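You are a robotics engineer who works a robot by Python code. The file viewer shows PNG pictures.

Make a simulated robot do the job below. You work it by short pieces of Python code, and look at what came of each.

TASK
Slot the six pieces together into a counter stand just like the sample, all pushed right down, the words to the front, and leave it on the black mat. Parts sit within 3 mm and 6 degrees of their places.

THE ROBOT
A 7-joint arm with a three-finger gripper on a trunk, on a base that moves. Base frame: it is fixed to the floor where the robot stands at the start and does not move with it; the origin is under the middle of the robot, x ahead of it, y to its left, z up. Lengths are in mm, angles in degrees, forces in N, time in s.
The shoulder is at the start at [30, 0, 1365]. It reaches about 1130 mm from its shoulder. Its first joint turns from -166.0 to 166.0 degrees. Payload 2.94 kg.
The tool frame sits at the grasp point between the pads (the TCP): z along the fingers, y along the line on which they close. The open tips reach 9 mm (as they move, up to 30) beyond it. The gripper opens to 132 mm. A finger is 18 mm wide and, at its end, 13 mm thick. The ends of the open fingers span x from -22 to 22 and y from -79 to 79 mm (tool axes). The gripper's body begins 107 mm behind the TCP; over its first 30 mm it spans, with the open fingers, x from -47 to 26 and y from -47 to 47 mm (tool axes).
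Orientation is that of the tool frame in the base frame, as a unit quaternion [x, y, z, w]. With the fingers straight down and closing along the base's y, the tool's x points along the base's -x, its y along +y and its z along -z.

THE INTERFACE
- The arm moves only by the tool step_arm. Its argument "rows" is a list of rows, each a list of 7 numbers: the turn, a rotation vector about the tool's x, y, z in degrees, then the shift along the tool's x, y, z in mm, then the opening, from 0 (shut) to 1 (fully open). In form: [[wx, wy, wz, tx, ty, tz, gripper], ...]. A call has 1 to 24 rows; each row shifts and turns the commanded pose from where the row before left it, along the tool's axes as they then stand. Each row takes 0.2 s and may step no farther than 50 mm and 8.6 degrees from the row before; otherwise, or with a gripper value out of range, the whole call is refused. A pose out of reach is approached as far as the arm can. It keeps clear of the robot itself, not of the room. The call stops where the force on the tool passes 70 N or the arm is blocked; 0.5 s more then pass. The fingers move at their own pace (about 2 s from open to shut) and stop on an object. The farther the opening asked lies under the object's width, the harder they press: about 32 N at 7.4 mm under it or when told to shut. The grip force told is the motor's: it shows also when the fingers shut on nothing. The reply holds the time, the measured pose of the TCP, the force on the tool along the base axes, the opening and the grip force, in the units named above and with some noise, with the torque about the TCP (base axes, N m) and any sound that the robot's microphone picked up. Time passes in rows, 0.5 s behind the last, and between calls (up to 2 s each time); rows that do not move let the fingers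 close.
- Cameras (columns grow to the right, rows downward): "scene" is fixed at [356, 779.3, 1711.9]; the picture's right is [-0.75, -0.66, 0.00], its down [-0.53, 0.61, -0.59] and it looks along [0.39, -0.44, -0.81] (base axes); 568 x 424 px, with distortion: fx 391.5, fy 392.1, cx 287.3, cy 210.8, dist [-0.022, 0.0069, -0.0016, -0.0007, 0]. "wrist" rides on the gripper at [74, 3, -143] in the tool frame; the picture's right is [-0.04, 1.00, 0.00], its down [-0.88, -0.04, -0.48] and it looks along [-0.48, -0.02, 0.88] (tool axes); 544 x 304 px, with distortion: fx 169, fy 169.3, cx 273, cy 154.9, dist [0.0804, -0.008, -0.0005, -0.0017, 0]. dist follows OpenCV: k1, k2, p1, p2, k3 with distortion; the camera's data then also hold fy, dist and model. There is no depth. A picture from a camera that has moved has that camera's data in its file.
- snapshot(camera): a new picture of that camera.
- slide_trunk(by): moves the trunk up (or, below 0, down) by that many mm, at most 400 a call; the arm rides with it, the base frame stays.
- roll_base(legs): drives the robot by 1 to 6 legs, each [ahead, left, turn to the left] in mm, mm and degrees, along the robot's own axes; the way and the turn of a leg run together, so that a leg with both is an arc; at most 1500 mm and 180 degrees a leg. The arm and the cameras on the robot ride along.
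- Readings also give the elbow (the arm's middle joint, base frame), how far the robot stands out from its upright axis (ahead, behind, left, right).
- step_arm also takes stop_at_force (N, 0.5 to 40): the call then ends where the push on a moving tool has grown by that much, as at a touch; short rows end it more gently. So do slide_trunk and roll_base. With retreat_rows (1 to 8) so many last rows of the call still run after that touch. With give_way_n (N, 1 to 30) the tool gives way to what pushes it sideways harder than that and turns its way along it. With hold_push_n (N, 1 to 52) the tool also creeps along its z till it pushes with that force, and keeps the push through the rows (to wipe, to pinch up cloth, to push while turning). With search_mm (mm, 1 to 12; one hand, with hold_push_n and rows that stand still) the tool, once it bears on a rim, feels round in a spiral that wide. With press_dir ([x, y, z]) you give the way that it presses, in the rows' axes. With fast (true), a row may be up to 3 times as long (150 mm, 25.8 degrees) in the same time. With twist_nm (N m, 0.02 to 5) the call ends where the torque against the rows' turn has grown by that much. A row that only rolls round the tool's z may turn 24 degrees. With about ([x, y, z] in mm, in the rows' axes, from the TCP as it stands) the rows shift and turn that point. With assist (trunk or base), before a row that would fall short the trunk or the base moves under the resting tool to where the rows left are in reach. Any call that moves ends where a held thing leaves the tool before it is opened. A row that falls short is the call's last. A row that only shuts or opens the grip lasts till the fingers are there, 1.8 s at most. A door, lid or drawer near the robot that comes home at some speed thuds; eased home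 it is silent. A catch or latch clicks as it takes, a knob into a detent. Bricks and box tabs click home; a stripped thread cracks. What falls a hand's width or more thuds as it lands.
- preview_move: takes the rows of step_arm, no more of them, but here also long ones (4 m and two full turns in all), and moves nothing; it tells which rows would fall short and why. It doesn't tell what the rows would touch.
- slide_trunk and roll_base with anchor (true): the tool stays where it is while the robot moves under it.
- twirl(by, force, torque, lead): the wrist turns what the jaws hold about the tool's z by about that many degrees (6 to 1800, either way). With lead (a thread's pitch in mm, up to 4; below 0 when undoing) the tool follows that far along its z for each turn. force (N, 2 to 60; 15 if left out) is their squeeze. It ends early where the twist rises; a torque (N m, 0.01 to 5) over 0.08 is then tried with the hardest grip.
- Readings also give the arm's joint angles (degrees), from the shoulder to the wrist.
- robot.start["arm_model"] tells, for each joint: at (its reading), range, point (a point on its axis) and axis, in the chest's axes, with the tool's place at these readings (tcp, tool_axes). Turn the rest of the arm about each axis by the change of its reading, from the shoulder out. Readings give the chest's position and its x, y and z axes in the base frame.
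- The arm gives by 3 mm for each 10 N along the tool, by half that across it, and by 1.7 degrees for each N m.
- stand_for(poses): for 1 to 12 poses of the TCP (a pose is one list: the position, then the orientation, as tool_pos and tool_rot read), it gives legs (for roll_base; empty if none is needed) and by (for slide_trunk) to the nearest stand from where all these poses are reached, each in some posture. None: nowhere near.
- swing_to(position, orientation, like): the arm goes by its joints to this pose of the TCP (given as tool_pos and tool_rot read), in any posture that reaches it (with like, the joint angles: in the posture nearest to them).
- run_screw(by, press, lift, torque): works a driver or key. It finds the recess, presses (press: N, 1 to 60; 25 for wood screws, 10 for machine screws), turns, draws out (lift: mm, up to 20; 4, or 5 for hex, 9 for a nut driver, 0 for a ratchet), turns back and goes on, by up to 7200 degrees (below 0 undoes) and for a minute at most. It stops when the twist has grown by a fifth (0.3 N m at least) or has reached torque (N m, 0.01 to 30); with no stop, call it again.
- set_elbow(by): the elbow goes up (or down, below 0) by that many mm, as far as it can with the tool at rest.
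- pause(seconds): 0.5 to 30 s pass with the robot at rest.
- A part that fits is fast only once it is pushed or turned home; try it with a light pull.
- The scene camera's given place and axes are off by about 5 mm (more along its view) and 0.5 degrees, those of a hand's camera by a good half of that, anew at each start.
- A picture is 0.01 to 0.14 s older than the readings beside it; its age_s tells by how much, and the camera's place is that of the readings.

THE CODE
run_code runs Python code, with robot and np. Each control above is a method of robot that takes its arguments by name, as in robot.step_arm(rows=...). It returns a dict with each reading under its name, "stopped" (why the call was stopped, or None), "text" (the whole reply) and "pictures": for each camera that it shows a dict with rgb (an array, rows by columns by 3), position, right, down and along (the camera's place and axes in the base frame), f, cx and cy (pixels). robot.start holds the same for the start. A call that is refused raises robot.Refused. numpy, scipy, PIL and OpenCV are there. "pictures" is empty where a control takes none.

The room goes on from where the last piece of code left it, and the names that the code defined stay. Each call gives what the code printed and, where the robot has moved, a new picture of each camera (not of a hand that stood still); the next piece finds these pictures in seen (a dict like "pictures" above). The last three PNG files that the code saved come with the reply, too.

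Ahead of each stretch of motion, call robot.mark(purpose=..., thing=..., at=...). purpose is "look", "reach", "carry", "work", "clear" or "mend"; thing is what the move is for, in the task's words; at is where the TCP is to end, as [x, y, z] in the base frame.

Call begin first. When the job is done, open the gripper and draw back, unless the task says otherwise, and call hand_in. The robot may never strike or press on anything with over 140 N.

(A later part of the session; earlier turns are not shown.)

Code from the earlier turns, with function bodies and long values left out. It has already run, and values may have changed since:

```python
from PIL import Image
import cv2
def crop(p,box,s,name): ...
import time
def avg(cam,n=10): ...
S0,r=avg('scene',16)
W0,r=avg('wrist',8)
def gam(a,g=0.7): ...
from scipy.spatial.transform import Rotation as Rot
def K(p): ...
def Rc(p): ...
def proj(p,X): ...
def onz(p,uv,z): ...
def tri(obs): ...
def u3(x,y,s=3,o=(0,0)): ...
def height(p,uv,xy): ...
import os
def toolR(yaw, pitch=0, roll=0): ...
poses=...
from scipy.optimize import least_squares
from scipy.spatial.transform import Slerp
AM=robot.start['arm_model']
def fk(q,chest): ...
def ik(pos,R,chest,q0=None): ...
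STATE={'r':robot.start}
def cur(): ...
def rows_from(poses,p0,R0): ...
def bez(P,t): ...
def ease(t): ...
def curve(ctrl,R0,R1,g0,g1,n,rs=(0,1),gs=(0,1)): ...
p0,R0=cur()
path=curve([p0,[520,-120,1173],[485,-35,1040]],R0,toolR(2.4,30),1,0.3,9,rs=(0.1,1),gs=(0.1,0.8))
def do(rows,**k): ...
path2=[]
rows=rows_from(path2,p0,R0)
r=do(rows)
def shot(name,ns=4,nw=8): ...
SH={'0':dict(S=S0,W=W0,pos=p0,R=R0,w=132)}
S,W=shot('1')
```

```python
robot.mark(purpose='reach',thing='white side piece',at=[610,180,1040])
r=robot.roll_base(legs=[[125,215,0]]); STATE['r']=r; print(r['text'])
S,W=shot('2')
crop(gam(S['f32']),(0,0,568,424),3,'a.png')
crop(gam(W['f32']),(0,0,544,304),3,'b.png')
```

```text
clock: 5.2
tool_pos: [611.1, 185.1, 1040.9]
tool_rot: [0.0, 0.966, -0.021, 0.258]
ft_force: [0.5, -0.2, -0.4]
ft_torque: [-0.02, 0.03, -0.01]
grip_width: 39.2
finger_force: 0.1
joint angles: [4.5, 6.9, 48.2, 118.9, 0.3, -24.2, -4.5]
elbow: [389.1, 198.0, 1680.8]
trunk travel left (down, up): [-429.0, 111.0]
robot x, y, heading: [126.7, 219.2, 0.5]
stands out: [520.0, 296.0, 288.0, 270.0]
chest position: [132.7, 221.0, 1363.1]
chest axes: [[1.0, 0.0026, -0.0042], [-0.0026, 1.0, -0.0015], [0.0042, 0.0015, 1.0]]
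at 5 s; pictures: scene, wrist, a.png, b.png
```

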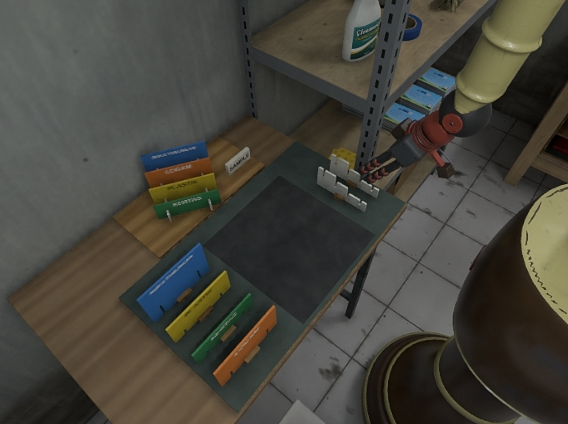

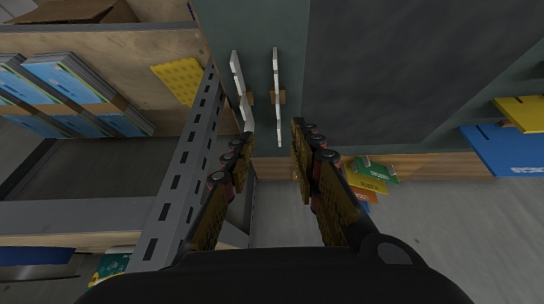

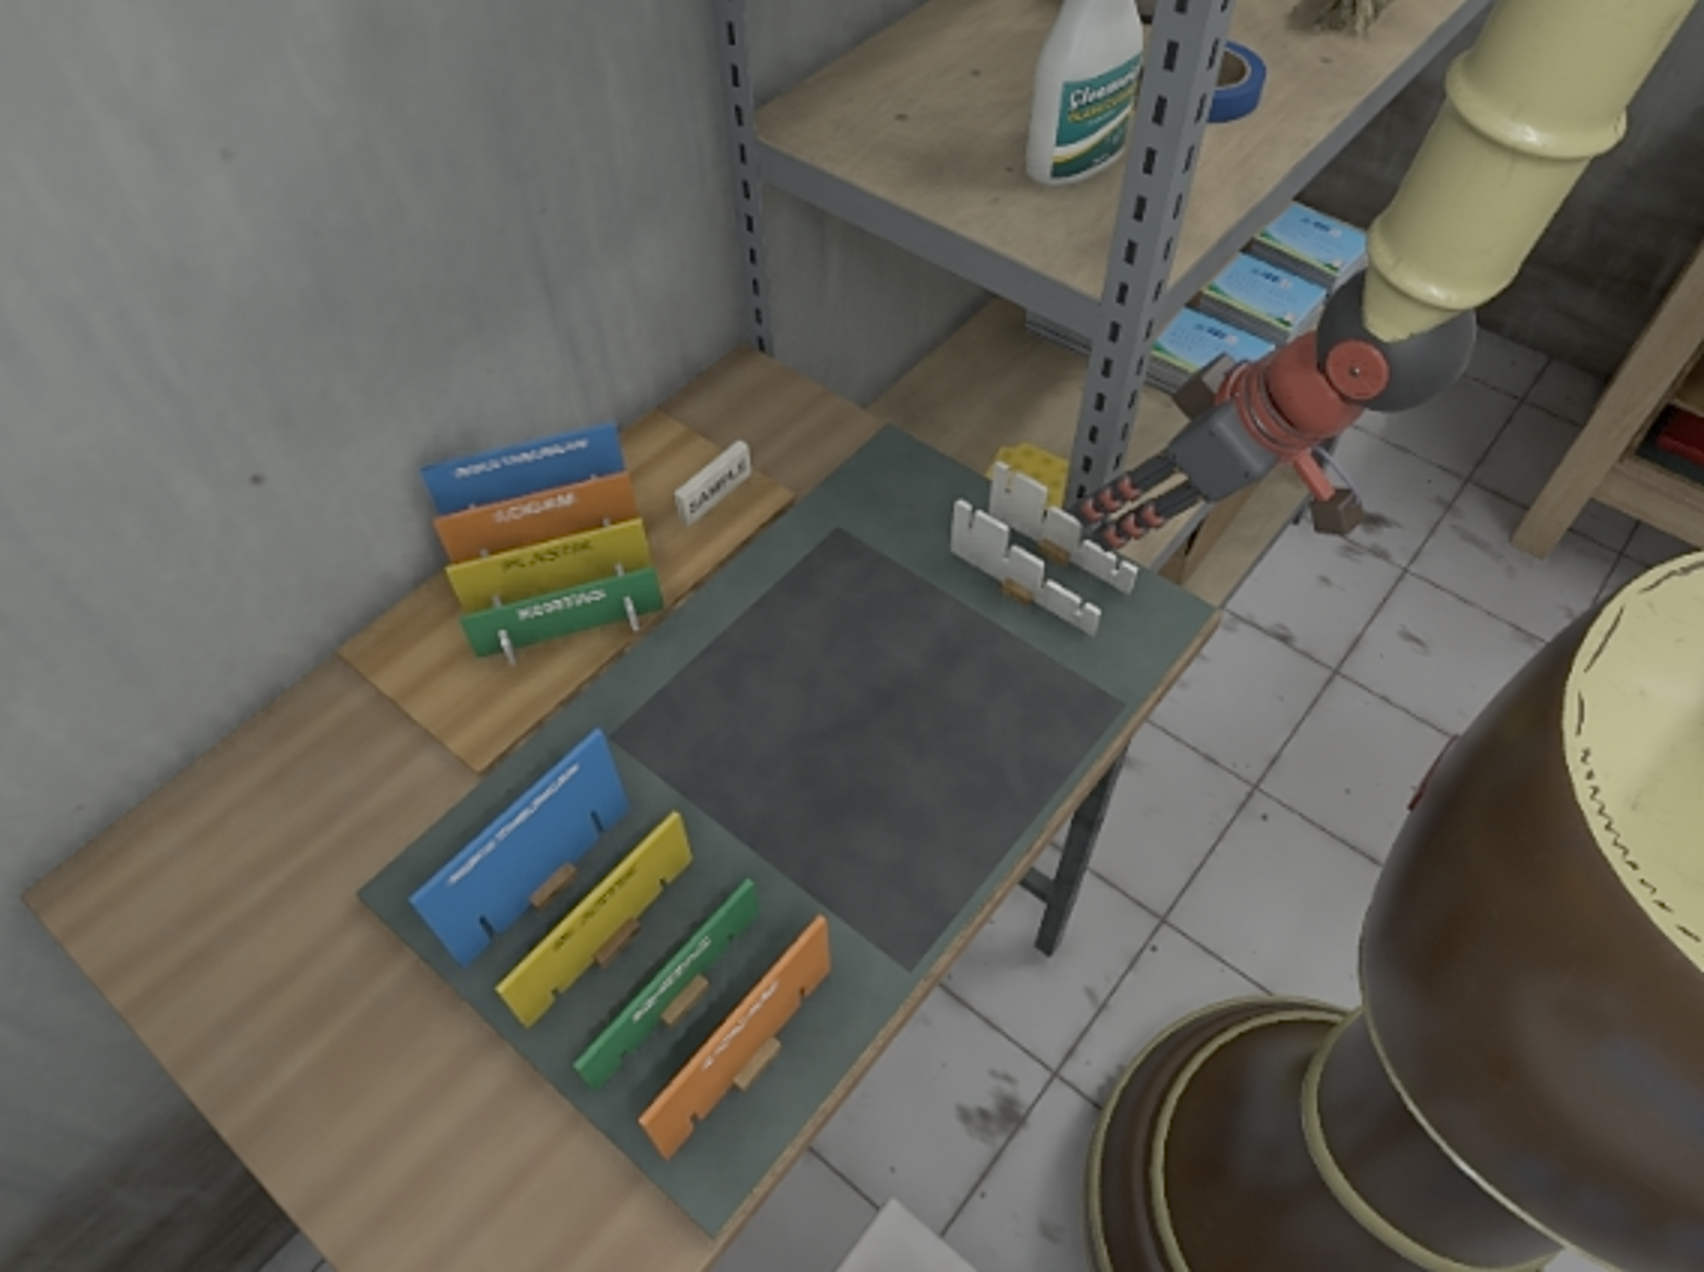

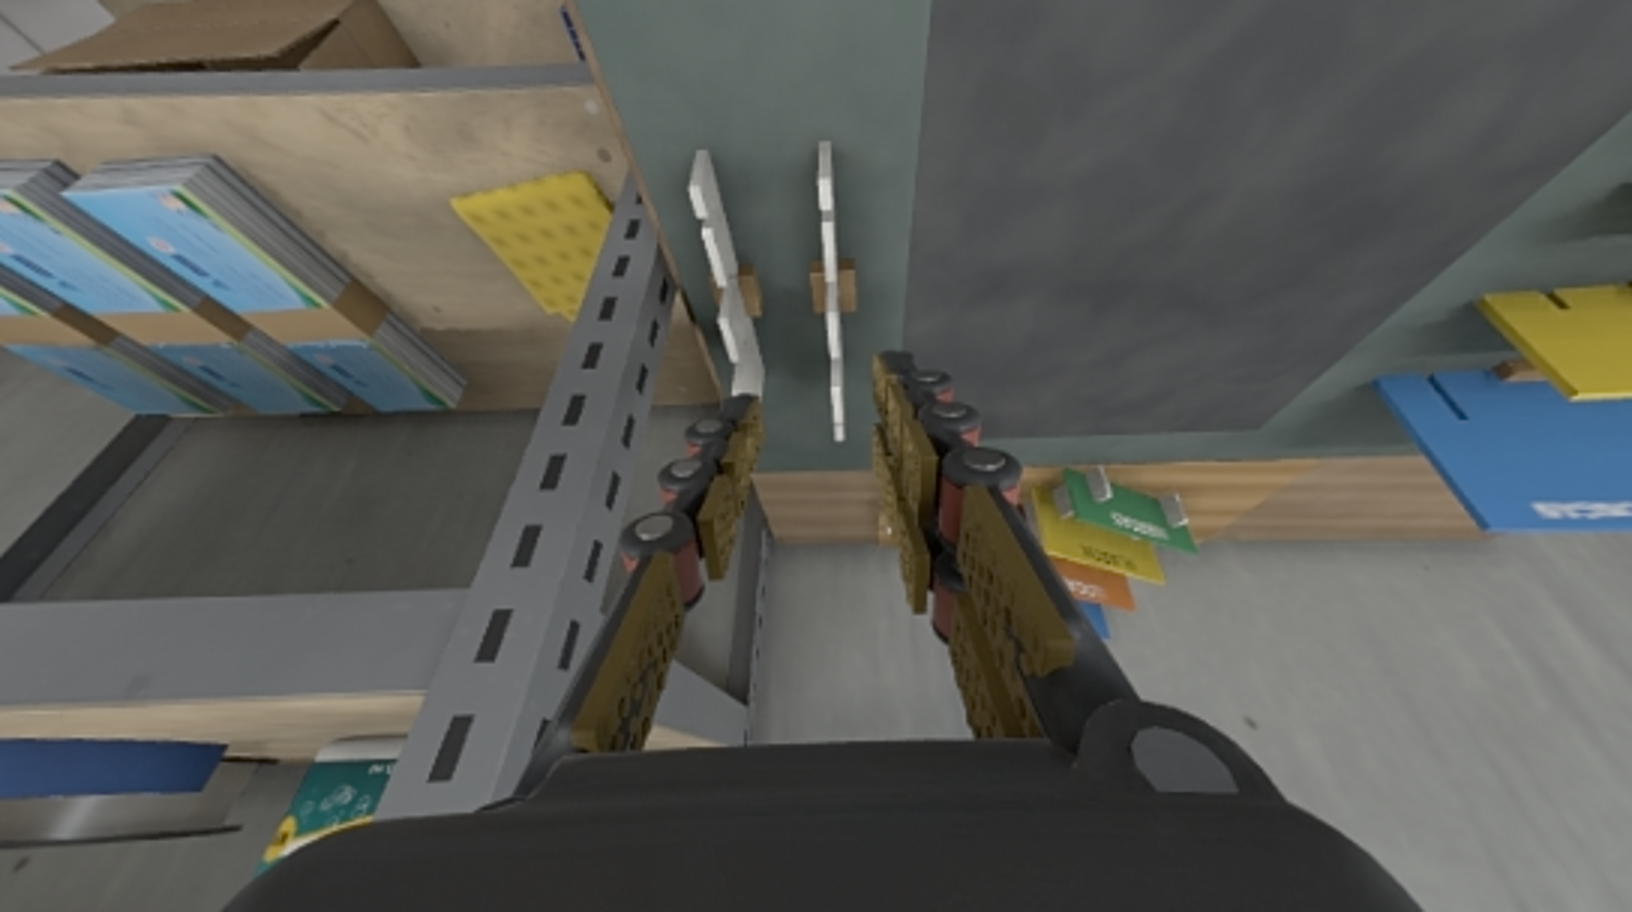

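```python
def rect(p,o,u,v,ur,vr,s=6,grid=10):
    us=np.arange(ur[0],ur[1],1/s); vs=np.arange(vr[1],vr[0],-1/s); U,V=np.meshgrid(us,vs)
    X=np.array(o)+U[...,None]*np.array(u)+V[...,None]*np.array(v)
    m=proj(p,X).reshape(*U.shape,2).astype(np.float32)
    im=gam(cv2.remap(p['f32'],m[...,0],m[...,1],cv2.INTER_CUBIC))
    if grid:
        for a in range(int(np.ceil(ur[0]/grid))*grid,int(ur[1]),grid):
            for b in range(int(np.ceil(vr[0]/grid))*grid,int(vr[1]),grid):
                cv2.circle(im,(int((a-ur[0])*s),int((vr[1]-b)*s)),2 if (a%50==0 and b%50==0) else 1,(255,0,0) if (a==0 or b==0) else (255,0,255),-1)
    return im
def dirv(a): return np.array([np.cos(np.radians(a)),np.sin(np.radians(a)),0])
ez=np.array([0,0,1.])
a=[rect(S0,[684.5,183,865],dirv(2.6),ez,(-95,95),(-10,80)),rect(W0,[686,179,865],dirv(2.6),ez,(-95,95),(-10,80)),rect(SH['1']['W'],[686,179,865],dirv(2.6),ez,(-95,95),(-10,80))]
Image.fromarray(np.vstack(a)).save('a.png')
b=[rect(S0,[786.2,654,865],dirv(91.2),ez,(-100,100),(-10,130),4),rect(S0,[716,651,865],dirv(92.2),ez,(-100,100),(-10,130),4),rect(S0,[646.5,647,865],dirv(92.5),ez,(-100,100),(-10,130),4),rect(S0,[574.2,647,865],dirv(91.6),ez,(-100,100),(-10,130),4)]
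Image.fromarray(np.vstack([np.hstack(b[:2]),np.hstack(b[2:])])).save('b.png')
crop(gam(SH['2']['W']['f32']),(215,35,315,155),9,'c.png')
```

```text
at 5 s; pictures: a.png, b.png, c.png
```

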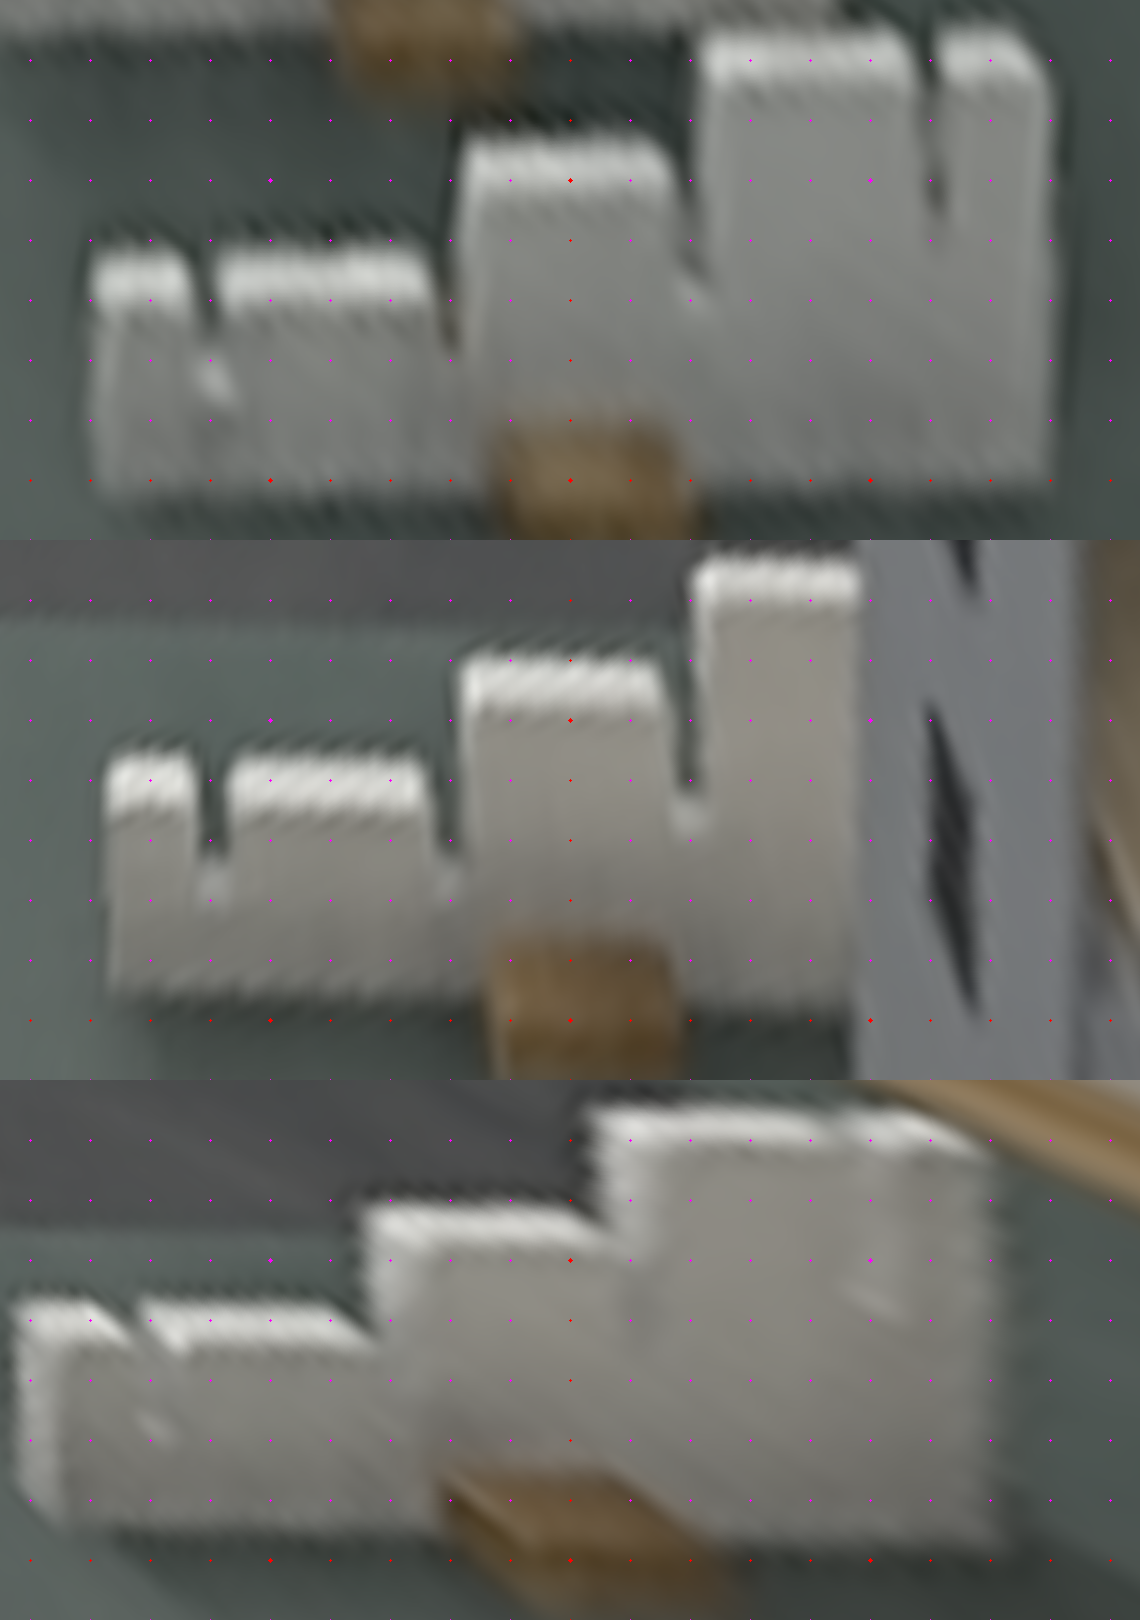

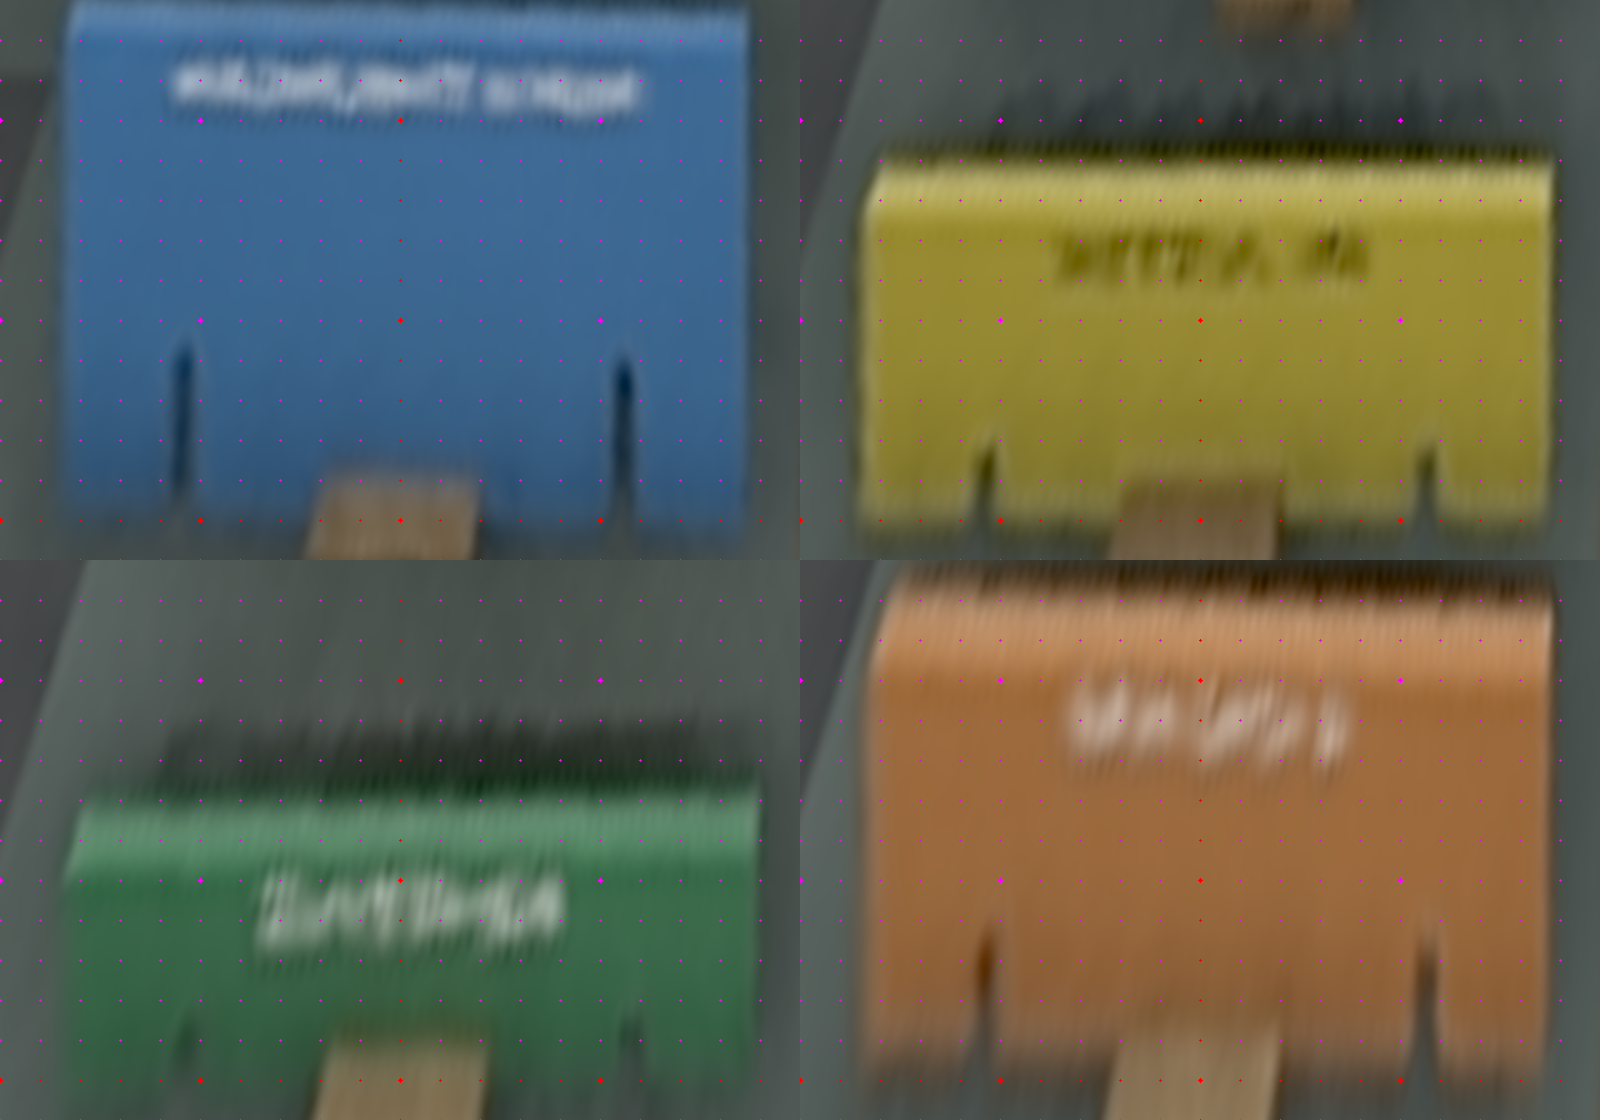

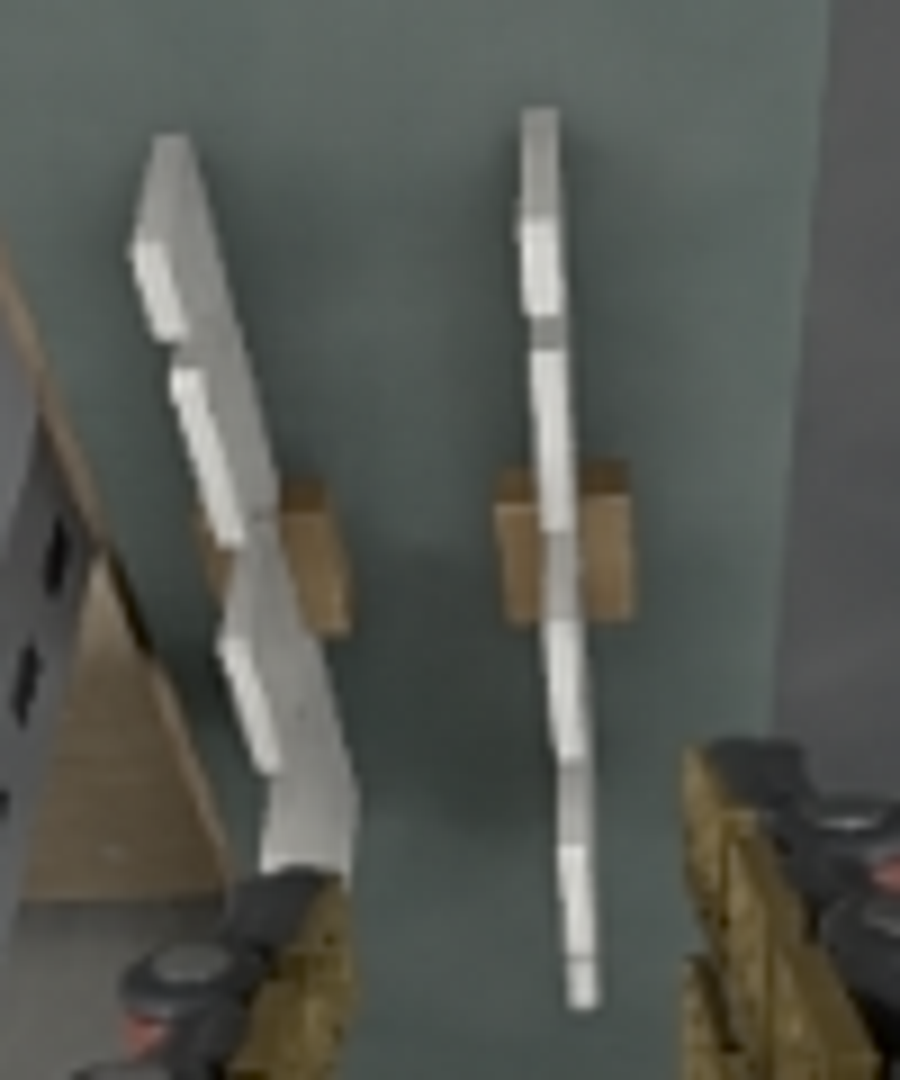

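```python
src=r'''
import numpy as np, cv2
from scipy.spatial.transform import Rotation as Rot
from PIL import Image
SS=5
def Rc(p):
    M=np.array([p['right'],p['down'],p['along']]); U,_,V=np.linalg.svd(M); return U@V
def rv(v): return cv2.Rodrigues(np.radians(np.array(v,float)))[0]
A6=['x','y','z','rx','ry','rz']
class Tr(dict):
    used=None
    def __getitem__(s,k):
        if s.used is not None: s.used.add(k)
        return dict.get(s,k,0.0)
def cam(P,v):
    p=v['pic']
    if '_R' not in p: p['_R']=Rc(p)
    R=p['_R'].T; c=np.array(p['position'],float)
    for pre in ([ 'sc_'] if v['cam']=='S' else ['wc_','v'+v['shot']+'_']):
        d=[P[pre+a] for a in A6]; c=c+R@np.array(d[:3]); R=R@rv(d[3:])
    return c,R
def corrected(P,v):
    c,R=cam(P,v); q=dict(v['pic']); q.update(position=c,right=R[:,0],down=R[:,1],along=R[:,2]); q.pop('_R',None); return q
def dist(p,c):
    z=np.maximum(c[:,2],1e-3); x=c[:,0]/z; y=c[:,1]/z; k1,k2,p1,p2,k3=p['dist']
    r=np.hypot(x,y); s=np.minimum(1,30/np.maximum(r,1e-9)); x=x*s; y=y*s
    r2=np.minimum(x*x+y*y,4.5); f=1+k1*r2+k2*r2*r2; t=np.minimum(1,4.5/np.maximum(x*x+y*y,1e-9))
    return np.c_[p['f']*(x*f+2*p1*x*y*t+p2*(r2+2*x*x*t))+p['cx'],p['fy']*(y*f+p1*(r2+2*y*y*t)+2*p2*x*y*t)+p['cy']]
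def undist(p,u,v):
    xd=(u-p['cx'])/p['f']; yd=(v-p['cy'])/p['fy']; x,y=xd,yd; k1,k2,p1,p2,k3=p['dist']
    for i in range(15):
        r2=x*x+y*y; f=1+k1*r2+k2*r2*r2
        x,y=(xd-(2*p1*x*y+p2*(r2+2*x*x)))/f,(yd-(p1*(r2+2*y*y)+2*p2*x*y))/f
    return x,y
def pose(P,n):
    return np.array([P[n+'_x'],P[n+'_y'],P['Z']+P[n+'_z']]), rv([0,0,P[n+'_rz']])@rv([P[n+'_rx'],0,0])@rv([0,P[n+'_ry'],0])
def outline(P,kind):
    w=P['sw']/2
    if kind in 'LR':
        L=P['sL']/2; p=P['sp']; h=[P['h1'],P['h1'],P['h2'],P['h3'],P['h3']]; d=[P['dG'],P['dY'],P['dO'],P['dB']]
        o=[(-L,0),(L,0),(L,h[4])]
        for i in (3,2,1,0):
            x=(i-1.5)*p; o+=[(x+w,h[i+1]),(x+w,d[i]),(x-w,d[i]),(x-w,h[i])]
        return o+[(-L,h[0])]
    L=P['pL']/2; s=P['ps']/2; H=P['H'+kind]; d=P['d'+kind]+P['dd']; fl=P['fl']; fh=P['fh']
    o=[(-L,0)]
    for x in (-s,s): o+=[(x-w-fl,0),(x-w,fh),(x-w,d),(x+w,d),(x+w,fh),(x+w+fl,0)]
    return o+[(L,0),(L,H),(-L,H)]
def prism(o,y0,y1,t,R,base):
    o=np.array(o,float); n=len(o); A=np.c_[o[:,0],np.full(n,y0),o[:,1]]@R.T+t; B=np.c_[o[:,0],np.full(n,y1),o[:,1]]@R.T+t
    F=[(A,-R[:,1],base),(B,R[:,1],base)]; xm=np.abs(o[:,0]).max()
    for i in range(n):
        j=(i+1)%n; e=o[j]-o[i]; l=np.hypot(*e)
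        if l<1e-6: continue
        nn=np.array([e[1],0,-e[0]])/l
        F.append((np.array([A[i],A[j],B[j],B[i]]),R@nn,base+(1 if abs(nn[2])>.8 else (2 if abs(o[i,0])>xm-.01 else 3))))
    return F
def faces(P,objs):
    F=[]
    for k,n in enumerate(objs):
        base=1+4*k
        if n in('mat','board'):
            R=rv([0,0,P['m_rz']]); t=np.array([P['m_x'],P['m_y'],P['Z']+(P['m_z'] if n=='mat' else -0.05)])
            x0,x1,y0,y1=(-P['mLx']/2,P['mLx']/2,-P['mLy']/2,P['mLy']/2) if n=='mat' else (P['bx0'],P['bx1'],P['by0'],P['by1'])
            F.append((np.array([[x0,y0,0],[x1,y0,0],[x1,y1,0],[x0,y1,0]])@R.T+t,None,base))
        elif n[0]=='h':
            m=n[1:]; t=np.array([P[m+'_x'],P[m+'_y'],P['Z']]); R=rv([0,0,P[m+'_rz']]); l=(P['hLs'] if m[0] in 'LR' else P['hLp'])/2; g=P['hg']
            o=[(-l,0),(l,0),(l,P['hH']),(-l,P['hH'])]
            F+=prism(o,g,P['hW'],t,R,base)+prism(o,-P['hW'],-g,t,R,base)
        else:
            t,R=pose(P,n); F+=prism(outline(P,n[0]),-P['t']/2,P['t']/2,t,R,base)
    return F
def subdiv(V):
    W=np.roll(V,-1,0); n=(np.linalg.norm(W-V,axis=1)//12).astype(int)+1
    if n.max()==1: return V
    idx=np.repeat(np.arange(len(V)),n); f=(np.arange(n.sum())-np.repeat(np.cumsum(n)-n,n))/n[idx]
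    return V[idx]+(W-V)[idx]*f[:,None]
def render(P,v):
    x0,y0,x1,y1=v['box']; w=x1-x0; h=y1-y0; p=v['pic']
    if 'rx' not in v:
        U,V=np.meshgrid((np.arange(w*SS)+.5)/SS-.5+x0,(np.arange(h*SS)+.5)/SS-.5+y0); a,b=undist(p,U.astype(np.float32),V.astype(np.float32)); v['rx']=a.astype(np.float32); v['ry']=b.astype(np.float32)
    c,R=cam(P,v); lab=np.zeros((h*SS,w*SS),np.uint8); zb=np.zeros(lab.shape,np.float32)
    for V,n,cl in faces(P,v['objs']):
        if n is not None:
            d=(V[0]-c)@n
            if d>-1e-3: continue
        C=(subdiv(V)-c)@R; C=C[C[:,2]>5]
        if len(C)<3: continue
        uv=(dist(p,C)-[x0,y0]+.5)*SS-.5
        if n is None: cv2.fillPoly(lab,[np.round(uv*16).astype(np.int32)],cl,8,4); continue
        a=np.maximum(np.floor(uv.min(0)).astype(int)-1,0); b=np.minimum(np.ceil(uv.max(0)).astype(int)+2,[w*SS,h*SS])
        if (b<=a).any(): continue
        m=np.zeros((b[1]-a[1],b[0]-a[0]),np.uint8); cv2.fillPoly(m,[np.round((uv-a)*16).astype(np.int32)],1,8,4)
        sl=(slice(a[1],b[1]),slice(a[0],b[0])); nc=(n@R/d).astype(np.float32)
        iz=np.clip(v['rx'][sl]*nc[0]+v['ry'][sl]*nc[1]+nc[2],np.float32(1/C[:,2].max()),np.float32(1/C[:,2].min()))
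        k=m.view(bool)&(iz>zb[sl]); np.copyto(zb[sl],iz,where=k); lab[sl][k]=cl
    return lab
def cover(lab,cls):
    h,w=lab.shape; return np.array([cv2.resize(cv2.compare(lab,int(k),cv2.CMP_EQ),(w//SS,h//SS),interpolation=cv2.INTER_AREA) for k in cls],np.float32)/255
def G(a,s): return cv2.GaussianBlur(a,(0,0),max(s,.05),borderType=cv2.BORDER_REPLICATE)
def psf(P,v,a,ch):
    c=v['cam']
    if ch: return G(a,P[c+'sc'])
    b=G(a,P[c+'sy']); return b+P[c+'sh']*(b-G(b,P[c+'ss']))
HP=1.8
def hp(v,a):
    m=v['ok']; return (a-G(a*m,HP)/v['okn'])*m
def view(P,SH,shot,c,objs,targets,mask=None,box=None,pad=6):
    p=SH[shot][c]; v=dict(pic=p,cam=c,shot=shot,objs=list(objs),targets=targets); H,W=p['f32'].shape[:2]
    if box is None:
        cc,R=cam(P,v); uv=np.vstack([dist(p,(subdiv(V)-cc)@R) for V,n,k in faces(P,targets)])
        uv=uv[(uv[:,0]>-20)&(uv[:,0]<W+20)&(uv[:,1]>-20)&(uv[:,1]<H+20)]
        box=(max(0,int(uv[:,0].min())-pad),max(0,int(uv[:,1].min())-pad),min(W,int(uv[:,0].max())+pad+1),min(H,int(uv[:,1].max())+pad+1))
    v['box']=box; x0,y0,x1,y1=box; a=p['f32'][y0:y1,x0:x1].astype(np.float32)
    Y=a@np.array([.299,.587,.114],np.float32); v['img']=np.array([Y,.713*(a[...,0]-Y),.564*(a[...,2]-Y)],np.float32)
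    ok=np.ones((H,W),np.uint8)
    for poly in (mask or []):
        if isinstance(poly,np.ndarray) and poly.shape==(H,W): ok[poly>0]=0
        else: cv2.fillPoly(ok,[np.round(np.array(poly)).astype(np.int32)],0)
    v['ok']=ok[y0:y1,x0:x1].astype(np.float32); v['okn']=np.maximum(G(v['ok'],HP),1e-3); return v
def colors(P,v,sig=4.):
    lab=render(P,v); cls=np.nonzero(np.bincount(lab.ravel()))[0]; M=cover(lab,cls); v['cls']=cls
    tk=[i for i,k in enumerate(cls) if k>0 and v['objs'][(k-1)//4] in v['targets']]
    e=np.zeros(M.shape[1:],np.uint8)
    for i in tk: e|=((M[i]>.03)&(G(M[i],.6)<.97)).astype(np.uint8)
    band=(cv2.dilate(e,cv2.getStructuringElement(cv2.MORPH_ELLIPSE,(5,5)))>0)&(v['ok']>0)
    band[:2]=0;band[-2:]=0;band[:,:2]=0;band[:,-2:]=0; v['band']=band
    h,w=band.shape; X,Y=np.meshgrid((np.arange(w)-w/2)/max(w,h)*2,(np.arange(h)-h/2)/max(w,h)*2)
    Bs=[]
    for m in M:
        ww=m*band+1e-9; x=X-(X*ww).sum()/ww.sum(); y=Y-(Y*ww).sum()/ww.sum(); Bs.append(np.array([np.ones_like(x),x,y,x*x,x*y,y*y],np.float32))
    C=np.zeros((3,)+M.shape,np.float32); des=[]
    for ch in range(2):
        D=[psf(P,v,m*b,ch) for m,B in zip(M,Bs) for b in B]
        des.append((np.array([d[band] for d in D]).T.astype(float),np.array([hp(v,d)[band] for d in D]).T.astype(float)))
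    wt=np.ones(band.sum()); lam=np.tile([1e-2,.01,.01,.02,.02,.02],len(cls))
    for it in range(4):
        r2=0
        for ch in range(3):
            A,Ah=des[min(ch,1)]; y=v['img'][ch][band]; mu=y.mean() if len(y) else 0; yh=hp(v,v['img'][ch])[band]
            AA=np.vstack([.3*A,Ah]); yy=np.r_[.3*(y-mu),yh]; W2=np.r_[wt,wt]
            co=np.linalg.solve(AA.T@(AA*W2[:,None])+np.diag(lam),AA.T@(yy*W2))
            r2=r2+(Ah@co-yh)**2+(.25*(A@co+mu-y))**2
            C[ch]=[np.tensordot(c6,B,1)+mu for c6,B in zip(co.reshape(-1,6),Bs)]
        im=np.zeros(band.shape,np.float32); im[band]=r2; im=G(im,1.2)/np.maximum(G(band.astype(np.float32),1.2),1e-3)
        wt=1/(1+im[band]/sig**2)
    v['C']=C; v['w']=np.sqrt(wt); v['rms']=np.sqrt(np.median(r2)) if len(wt) else 0
def model(P,v):
    M=cover(render(P,v),v['cls']); miss=1-M.sum(0)
    return [psf(P,v,(M*v['C'][ch]).sum(0)+miss*v['img'][ch],ch) for ch in range(3)]
def resid(P,v):
    m=model(P,v); return np.concatenate([hp(v,m[ch]-v['img'][ch])[v['band']]*v['w'] for ch in range(3)]).astype(float)/v.get('s',12.)
def step_of(k):
    if k[0] in 'SW' and k[1]=='s': return .05
    if k[-3:] in('_rx','_ry','_rz'): return .12 if k[:2] in('sc','wc') or k[0]=='v' else (.3 if k[-1]!='x' else .6)
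    return .5
def fit(P,views,free,prior,iters=5,sig=4.,verbose=True):
    free=list(free)
    for it in range(iters):
        H=np.zeros((len(free),)*2); g=np.zeros(len(free)); cost=0
        for v in views:
            colors(P,v,sig); P.used=set(); r=resid(P,v); us=P.used; P.used=None; cost+=r@r
            ids=[i for i,k in enumerate(free) if k in us]; J=[]; memo={}
            for i in ids:
                k=free[i]; key=k.split('_')[-1] if (k[:3]=='wc_' or k[0]=='v') else None
                if key in memo: J.append(memo[key]); continue
                s=step_of(k); x=P[k]; P[k]=x+s; a=resid(P,v); P[k]=x-s; b=resid(P,v); P[k]=x; J.append((a-b)/(2*s))
                if key: memo[key]=J[-1]
            if ids: J=np.array(J); H[np.ix_(ids,ids)]+=J@J.T; g[ids]+=J@r
        for i,k in enumerate(free):
            mu,s=prior.get(k,(P[k],10.)); H[i,i]+=1/s**2; g[i]+=(P[k]-mu)/s**2
        d=-np.linalg.solve(H,g)
        for k,x in zip(free,d): P[k]=P[k]+float(np.clip(1.25*x,-3,3))
        if verbose: print('it',it,round(cost,1),'max step',free[np.argmax(abs(d))],round(abs(d).max(),2),[round(float(v['rms']),1) for v in views])
    return dict(zip(free,np.sqrt(np.diag(np.linalg.inv(H)))))
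def torgb(m):
    Y,Cr,Cb=m; R=Y+Cr/.713; B=Y+Cb/.564; Gg=(Y-.299*R-.114*B)/.587
    return (255*(np.clip(np.dstack([R,Gg,B]),0,255)/255)**.7).astype(np.uint8)
def show(P,views,name,size=420):
    out=[]
    for v in views:
        colors(P,v); m=model(P,v); r=np.dstack([np.clip(128+5*hp(v,m[0]-v['img'][0])*v['band'],0,255).astype(np.uint8)]*3)
        h,w=v['band'].shape; s=size/max(h,w); col=[]
        for im in (torgb(v['img']),torgb(m),r):
            t=np.zeros((size,int(w*s)+4,3),np.uint8); im=cv2.resize(im,(int(w*s),int(h*s)),interpolation=cv2.INTER_CUBIC); t[:im.shape[0],:im.shape[1]]=im; col.append(t)
        out.append(np.vstack(col))
    Image.fromarray(np.hstack(out)).save(name)
def overlay(P,SH,shot,c,objs,box,s,name=None):
    v=view(P,SH,shot,c,objs,objs,box=box); lab=render(P,v); im=torgb(v['img']); h,w=im.shape[:2]
    im=cv2.resize(im,(w*s,h*s),interpolation=cv2.INTER_CUBIC); lab=cv2.resize(lab,(w*s,h*s),interpolation=cv2.INTER_NEAREST_EXACT)
    e=np.zeros(lab.shape,bool); e[:-1]|=lab[:-1]!=lab[1:]; e[:,:-1]|=lab[:,:-1]!=lab[:,1:]
    im[e]=(.4*im[e]+.6*np.array([255,0,0])).astype(np.uint8)
    if name: Image.fromarray(im).save(name)
    return im
'''
open('vf.py','w').write(src)
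import types; vf=types.ModuleType('vf'); exec(src,vf.__dict__)
P=vf.Tr(Z=866,m_z=0.3,m_x=696,m_y=379.5,m_rz=2.2,mLx=318,mLy=299,bx0=-167,bx1=211,by0=-293,by1=371,sL=157,sp=40,h1=32,h2=50,h3=68,sw=6.4,t=6,dG=16,dY=16,dO=30,dB=42,dd=0,fl=0.5,fh=5,pL=170,ps=110,HG=52,HY=75,HO=98,HB=120,hLs=30,hLp=40,hH=12,hg=3.3,hW=12,
 Ssy=.6,Ssh=.5,Sss=1.2,Ssc=1.0,Wsy=.5,Wsh=.2,Wss=1.2,Wsc=.8)
def setp(n,x,y,rz,z=0,rx=0,ry=0):
    for a,b in zip(vf.A6,(x,y,z,rx,ry,rz)): P[n+'_'+a]=float(b)
setp('L0',685,181,2.6); setp('R0',686,120,2.2); setp('B0',788.5,655,91.5); setp('Y0',719,652.5,92.2); setp('G0',649,649,92.2); setp('O0',577,650,91.8)
a=vf.overlay(P,SH,'0','S',['board','mat','L0','R0','B0','Y0','G0','O0','hL0','hR0','hB0','hY0','hG0','hO0'],(110,130,420,420),4,'a.png')
b=[vf.overlay(P,SH,s,'W',['board','mat','L0','R0','B0','Y0','hL0','hR0'],(184,0,544,190),4) for s in '012']
Image.fromarray(np.vstack(b)).save('b.png')
```

```text
at 5 s; pictures: a.png
```

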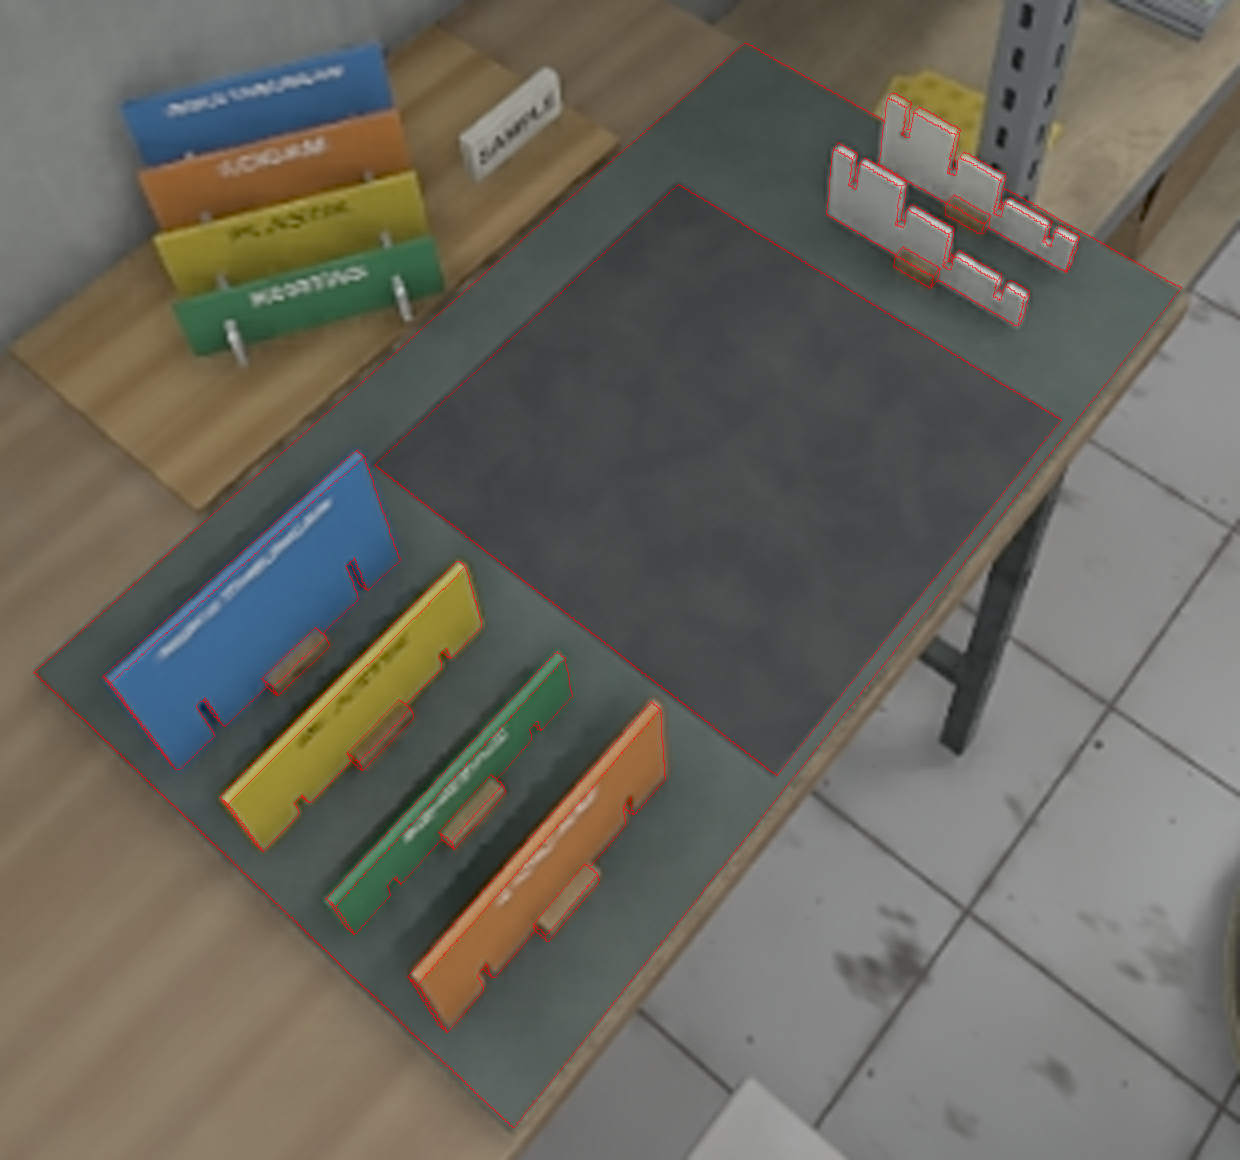

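```python
def m3(pts): return [u3(*p) for p in pts]
FING39=[m3([(715,390),(768,390),(770,470),(730,590),(690,660),(660,760),(500,810),(615,560),(615,510),(655,460),(680,415)]),m3([(868,345),(920,345),(960,370),(990,410),(1028,455),(1025,510),(1150,700),(960,750),(925,630),(900,610),(866,470)]),m3([(200,912),(330,820),(540,750),(1080,690),(1200,690),(1440,900)])]
POST0=m3([(890,225),(1632,505),(1632,912),(890,912)])
V={}
V['S_w']=vf.view(P,SH,'0','S',['board','mat','L0','R0','hL0','hR0'],['L0','R0','hL0','hR0'],mask=[m3([(1050,480),(1130,480),(1130,520),(1080,520)])])
for n in 'BYGO': V['S_'+n]=vf.view(P,SH,'0','S',['board','mat',n+'0','h'+n+'0'],[n+'0','h'+n+'0'])
V['S_m']=vf.view(P,SH,'0','S',['mat'],['mat'],mask=[m3([(580,720),(612,720),(640,810),(580,810)])])
V['W0_w']=vf.view(P,SH,'0','W',['board','mat','L0','R0','hL0','hR0'],['L0','R0','hL0','hR0'],mask=[POST0])
V['W0_m']=vf.view(P,SH,'0','W',['mat'],['mat'],mask=[POST0,m3([(1200,255),(1265,255),(1265,380),(1200,380)])])
V['W1_w']=vf.view(P,SH,'1','W',['board','mat','L0','R0','hL0','hR0'],['L0','R0','hL0','hR0'],mask=FING39)
V['W1_m']=vf.view(P,SH,'1','W',['mat'],['mat'],mask=FING39+[m3([(1060,380),(1180,380),(1160,520),(1060,520)])])
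V['W2_w']=vf.view(P,SH,'2','W',['board','mat','L0','R0','hL0','hR0'],['L0','R0','hL0','hR0'],mask=FING39)
V['W2_m']=vf.view(P,SH,'2','W',['mat'],['mat'],mask=FING39)
V['W2_p']=vf.view(P,SH,'2','W',['board','B0','Y0','hB0'],['B0','Y0'])
V['W1_p']=vf.view(P,SH,'1','W',['board','B0'],['B0'])
PR={}
for a in 'xyz': PR['sc_'+a]=(0,4 if a!='z' else 6); PR['sc_r'+a]=(0,.4); PR['wc_'+a]=(0,2.5); PR['wc_r'+a]=(0,.25)
def vpri(s):
    for a in 'xyz': PR['v'+s+'_'+a]=(0,.3); PR['v'+s+'_r'+a]=(0,.06)
    return ['v'+s+'_'+a for a in vf.A6]
CAMS=[p+a for p in('sc_','wc_') for a in vf.A6]
PSF=['Ssy','Ssh','Ssc','Wsy','Wsh','Wsc']
for k in PSF: PR[k]=(P[k],.3)
SHAPE=['sL','sp','h1','h2','h3','sw','t','dG','dY','dO','dB','dd','pL','ps','HG','HY','HO','HB','hLs','hLp','hH','hW']
MAT=['Z','m_x','m_y','m_rz','mLx','mLy']
POSE0=[n+'0_'+a for n in 'LRBYGO' for a in('x','y','rz','rx')]
for n in 'LRBYGO': PR[n+'0_rx']=(0,.3)
t=time.time()
sd=vf.fit(P,list(V.values()),CAMS+MAT+[k for k in POSE0 if k[-2:]!='rx'],PR,iters=5,sig=10)
print(time.time()-t)
sd=vf.fit(P,list(V.values()),CAMS+MAT+POSE0+SHAPE+PSF+vpri('0')+vpri('1')+vpri('2'),PR,iters=5,sig=5)
def rep(sd): print('; '.join(f'{k} {P[k]:.2f}±{s:.2f}' for k,s in sd.items()))
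rep(sd); print(time.time()-t)
vf.show(P,[V[k] for k in('S_w','W0_w','W1_w','W2_w','W2_p')],'a.png',380)
vf.show(P,[V[k] for k in('S_B','S_Y','S_G','S_O')],'b.png',400)
```

```text
it 0 3736.0 max step mLy 1.51 [4.1, 1.8, 2.7, 2.9, 2.9, 1.6, 5.9, 2.3, 6.8, 1.7, 8.4, 2.1, 3.2, 2.2]
it 1 3441.2 max step m_y 0.48 [3.4, 1.8, 2.5, 2.7, 2.6, 1.3, 4.6, 2.2, 6.8, 1.4, 8.4, 1.7, 3.0, 2.4]
it 2 3336.5 max step R0_y 0.52 [3.5, 1.9, 2.5, 2.7, 2.5, 1.2, 3.9, 2.0, 6.5, 1.4, 8.4, 1.6, 2.9, 2.4]
it 3 3313.2 max step mLx 0.53 [3.4, 1.9, 2.5, 2.7, 2.6, 1.2, 3.5, 2.0, 6.0, 1.3, 8.6, 1.5, 3.0, 2.3]
it 4 3284.2 max step mLx 0.5 [3.5, 1.9, 2.5, 2.7, 2.5, 1.2, 3.3, 2.0, 5.9, 1.2, 8.7, 1.5, 3.0, 2.5]
17.313467979431152
it 0 1386.9 max step dO 0.87 [3.5, 1.8, 2.5, 2.5, 2.5, 1.2, 3.3, 1.9, 6.0, 1.2, 9.0, 1.4, 2.9, 2.5]
it 1 1282.6 max step dB 1.06 [2.8, 1.4, 1.9, 2.3, 1.8, 1.2, 3.0, 1.8, 4.7, 1.2, 9.0, 1.5, 2.7, 2.3]
it 2 1246.3 max step dO 0.73 [2.9, 1.4, 1.7, 2.3, 1.7, 1.2, 2.9, 1.7, 3.8, 1.2, 8.9, 1.6, 2.6, 2.4]
it 3 1213.9 max step dY 0.56 [2.9, 1.3, 1.8, 2.2, 1.7, 1.2, 2.8, 1.4, 3.2, 1.2, 8.5, 1.5, 2.6, 2.3]
it 4 1204.3 max step HG 0.52 [2.8, 1.3, 1.7, 2.1, 1.6, 1.2, 2.7, 1.2, 2.9, 1.2, 8.8, 1.5, 2.6, 2.2]
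sc_x 0.51±0.12; sc_y -0.08±0.13; sc_z 1.24±0.14; sc_rx -0.06±0.01; sc_ry -0.09±0.01; sc_rz 0.03±0.02; wc_x 1.05±0.25; wc_y -1.08±0.23; wc_z -0.51±0.21; wc_rx -0.15±0.04; wc_ry -0.16±0.04; wc_rz -0.04±0.04; Z 865.41±0.14; m_x 697.21±0.21; m_y 380.50±0.20; m_rz 2.35±0.08; mLx 316.09±0.36; mLy 301.94±0.28; L0_x 685.02±0.12; L0_y 183.45±0.16; L0_rz 2.02±0.05; L0_rx 0.11±0.10; R0_x 687.05±0.13; R0_y 123.90±0.17; R0_rz 1.68±0.06; R0_rx -0.01±0.12; B0_x 789.22±0.21; B0_y 655.43±0.18; B0_rz 92.08±0.11; B0_rx 0.14±0.15; Y0_x 718.77±0.12; Y0_y 653.20±0.13; Y0_rz 92.19±0.05; Y0_rx 0.12±0.15; G0_x 649.24±0.22; G0_y 650.66±0.26; G0_rz 92.01±0.08; G0_rx 0.20±0.24; O0_x 578.35±0.16; O0_y 648.43±0.16; O0_rz 92.01±0.06; O0_rx 0.03±0.10; sL 156.42±0.18; sp 40.08±0.08; h1 31.82±0.14; h2 49.76±0.14; h3 67.54±0.16; sw 5.88±0.11; t 5.02±0.06; dG 15.20±0.47; dY 15.95±0.44; dO 27.61±0.45; dB 38.57±0.95; dd 1.11±0.70; pL 170.32±0.13; ps 110.24±0.28; HG 53.77±0.39; HY 75.89±0.28; HO 97.30±0.33; HB 118.21±0.30; hLs 29.87±0.47; hLp 39.87±0.29; hH 10.60±0.22; hW 13.02±0.18; Ssy 0.50±0.02; Ssh 0.56±0.06; Ssc 1.14±0.05; Wsy 0.54±0.02; Wsh 0.39±0.06; Wsc 1.38±0.11; v0_x 0.33±0.21; v0_y -0.34±0.23; v0_z -0.12±0.22; v0_rx 0.13±0.04; v0_ry 0.04±0.04; v0_rz -0.06±0.04; v1_x -0.89±0.22; v1_y 0.42±0.23; v1_z -0.17±0.23; v1_rx -0.12±0.04; v1_ry -0.09±0.04; v1_rz -0.02±0.04; v2_x 0.58±0.21; v2_y -0.10±0.24; v2_z 0.28±0.22; v2_rx -0.02±0.04; v2_ry 0.04±0.04; v2_rz 0.08±0.04
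46.25122117996216
at 5 s; pictures: a.png, b.png
```

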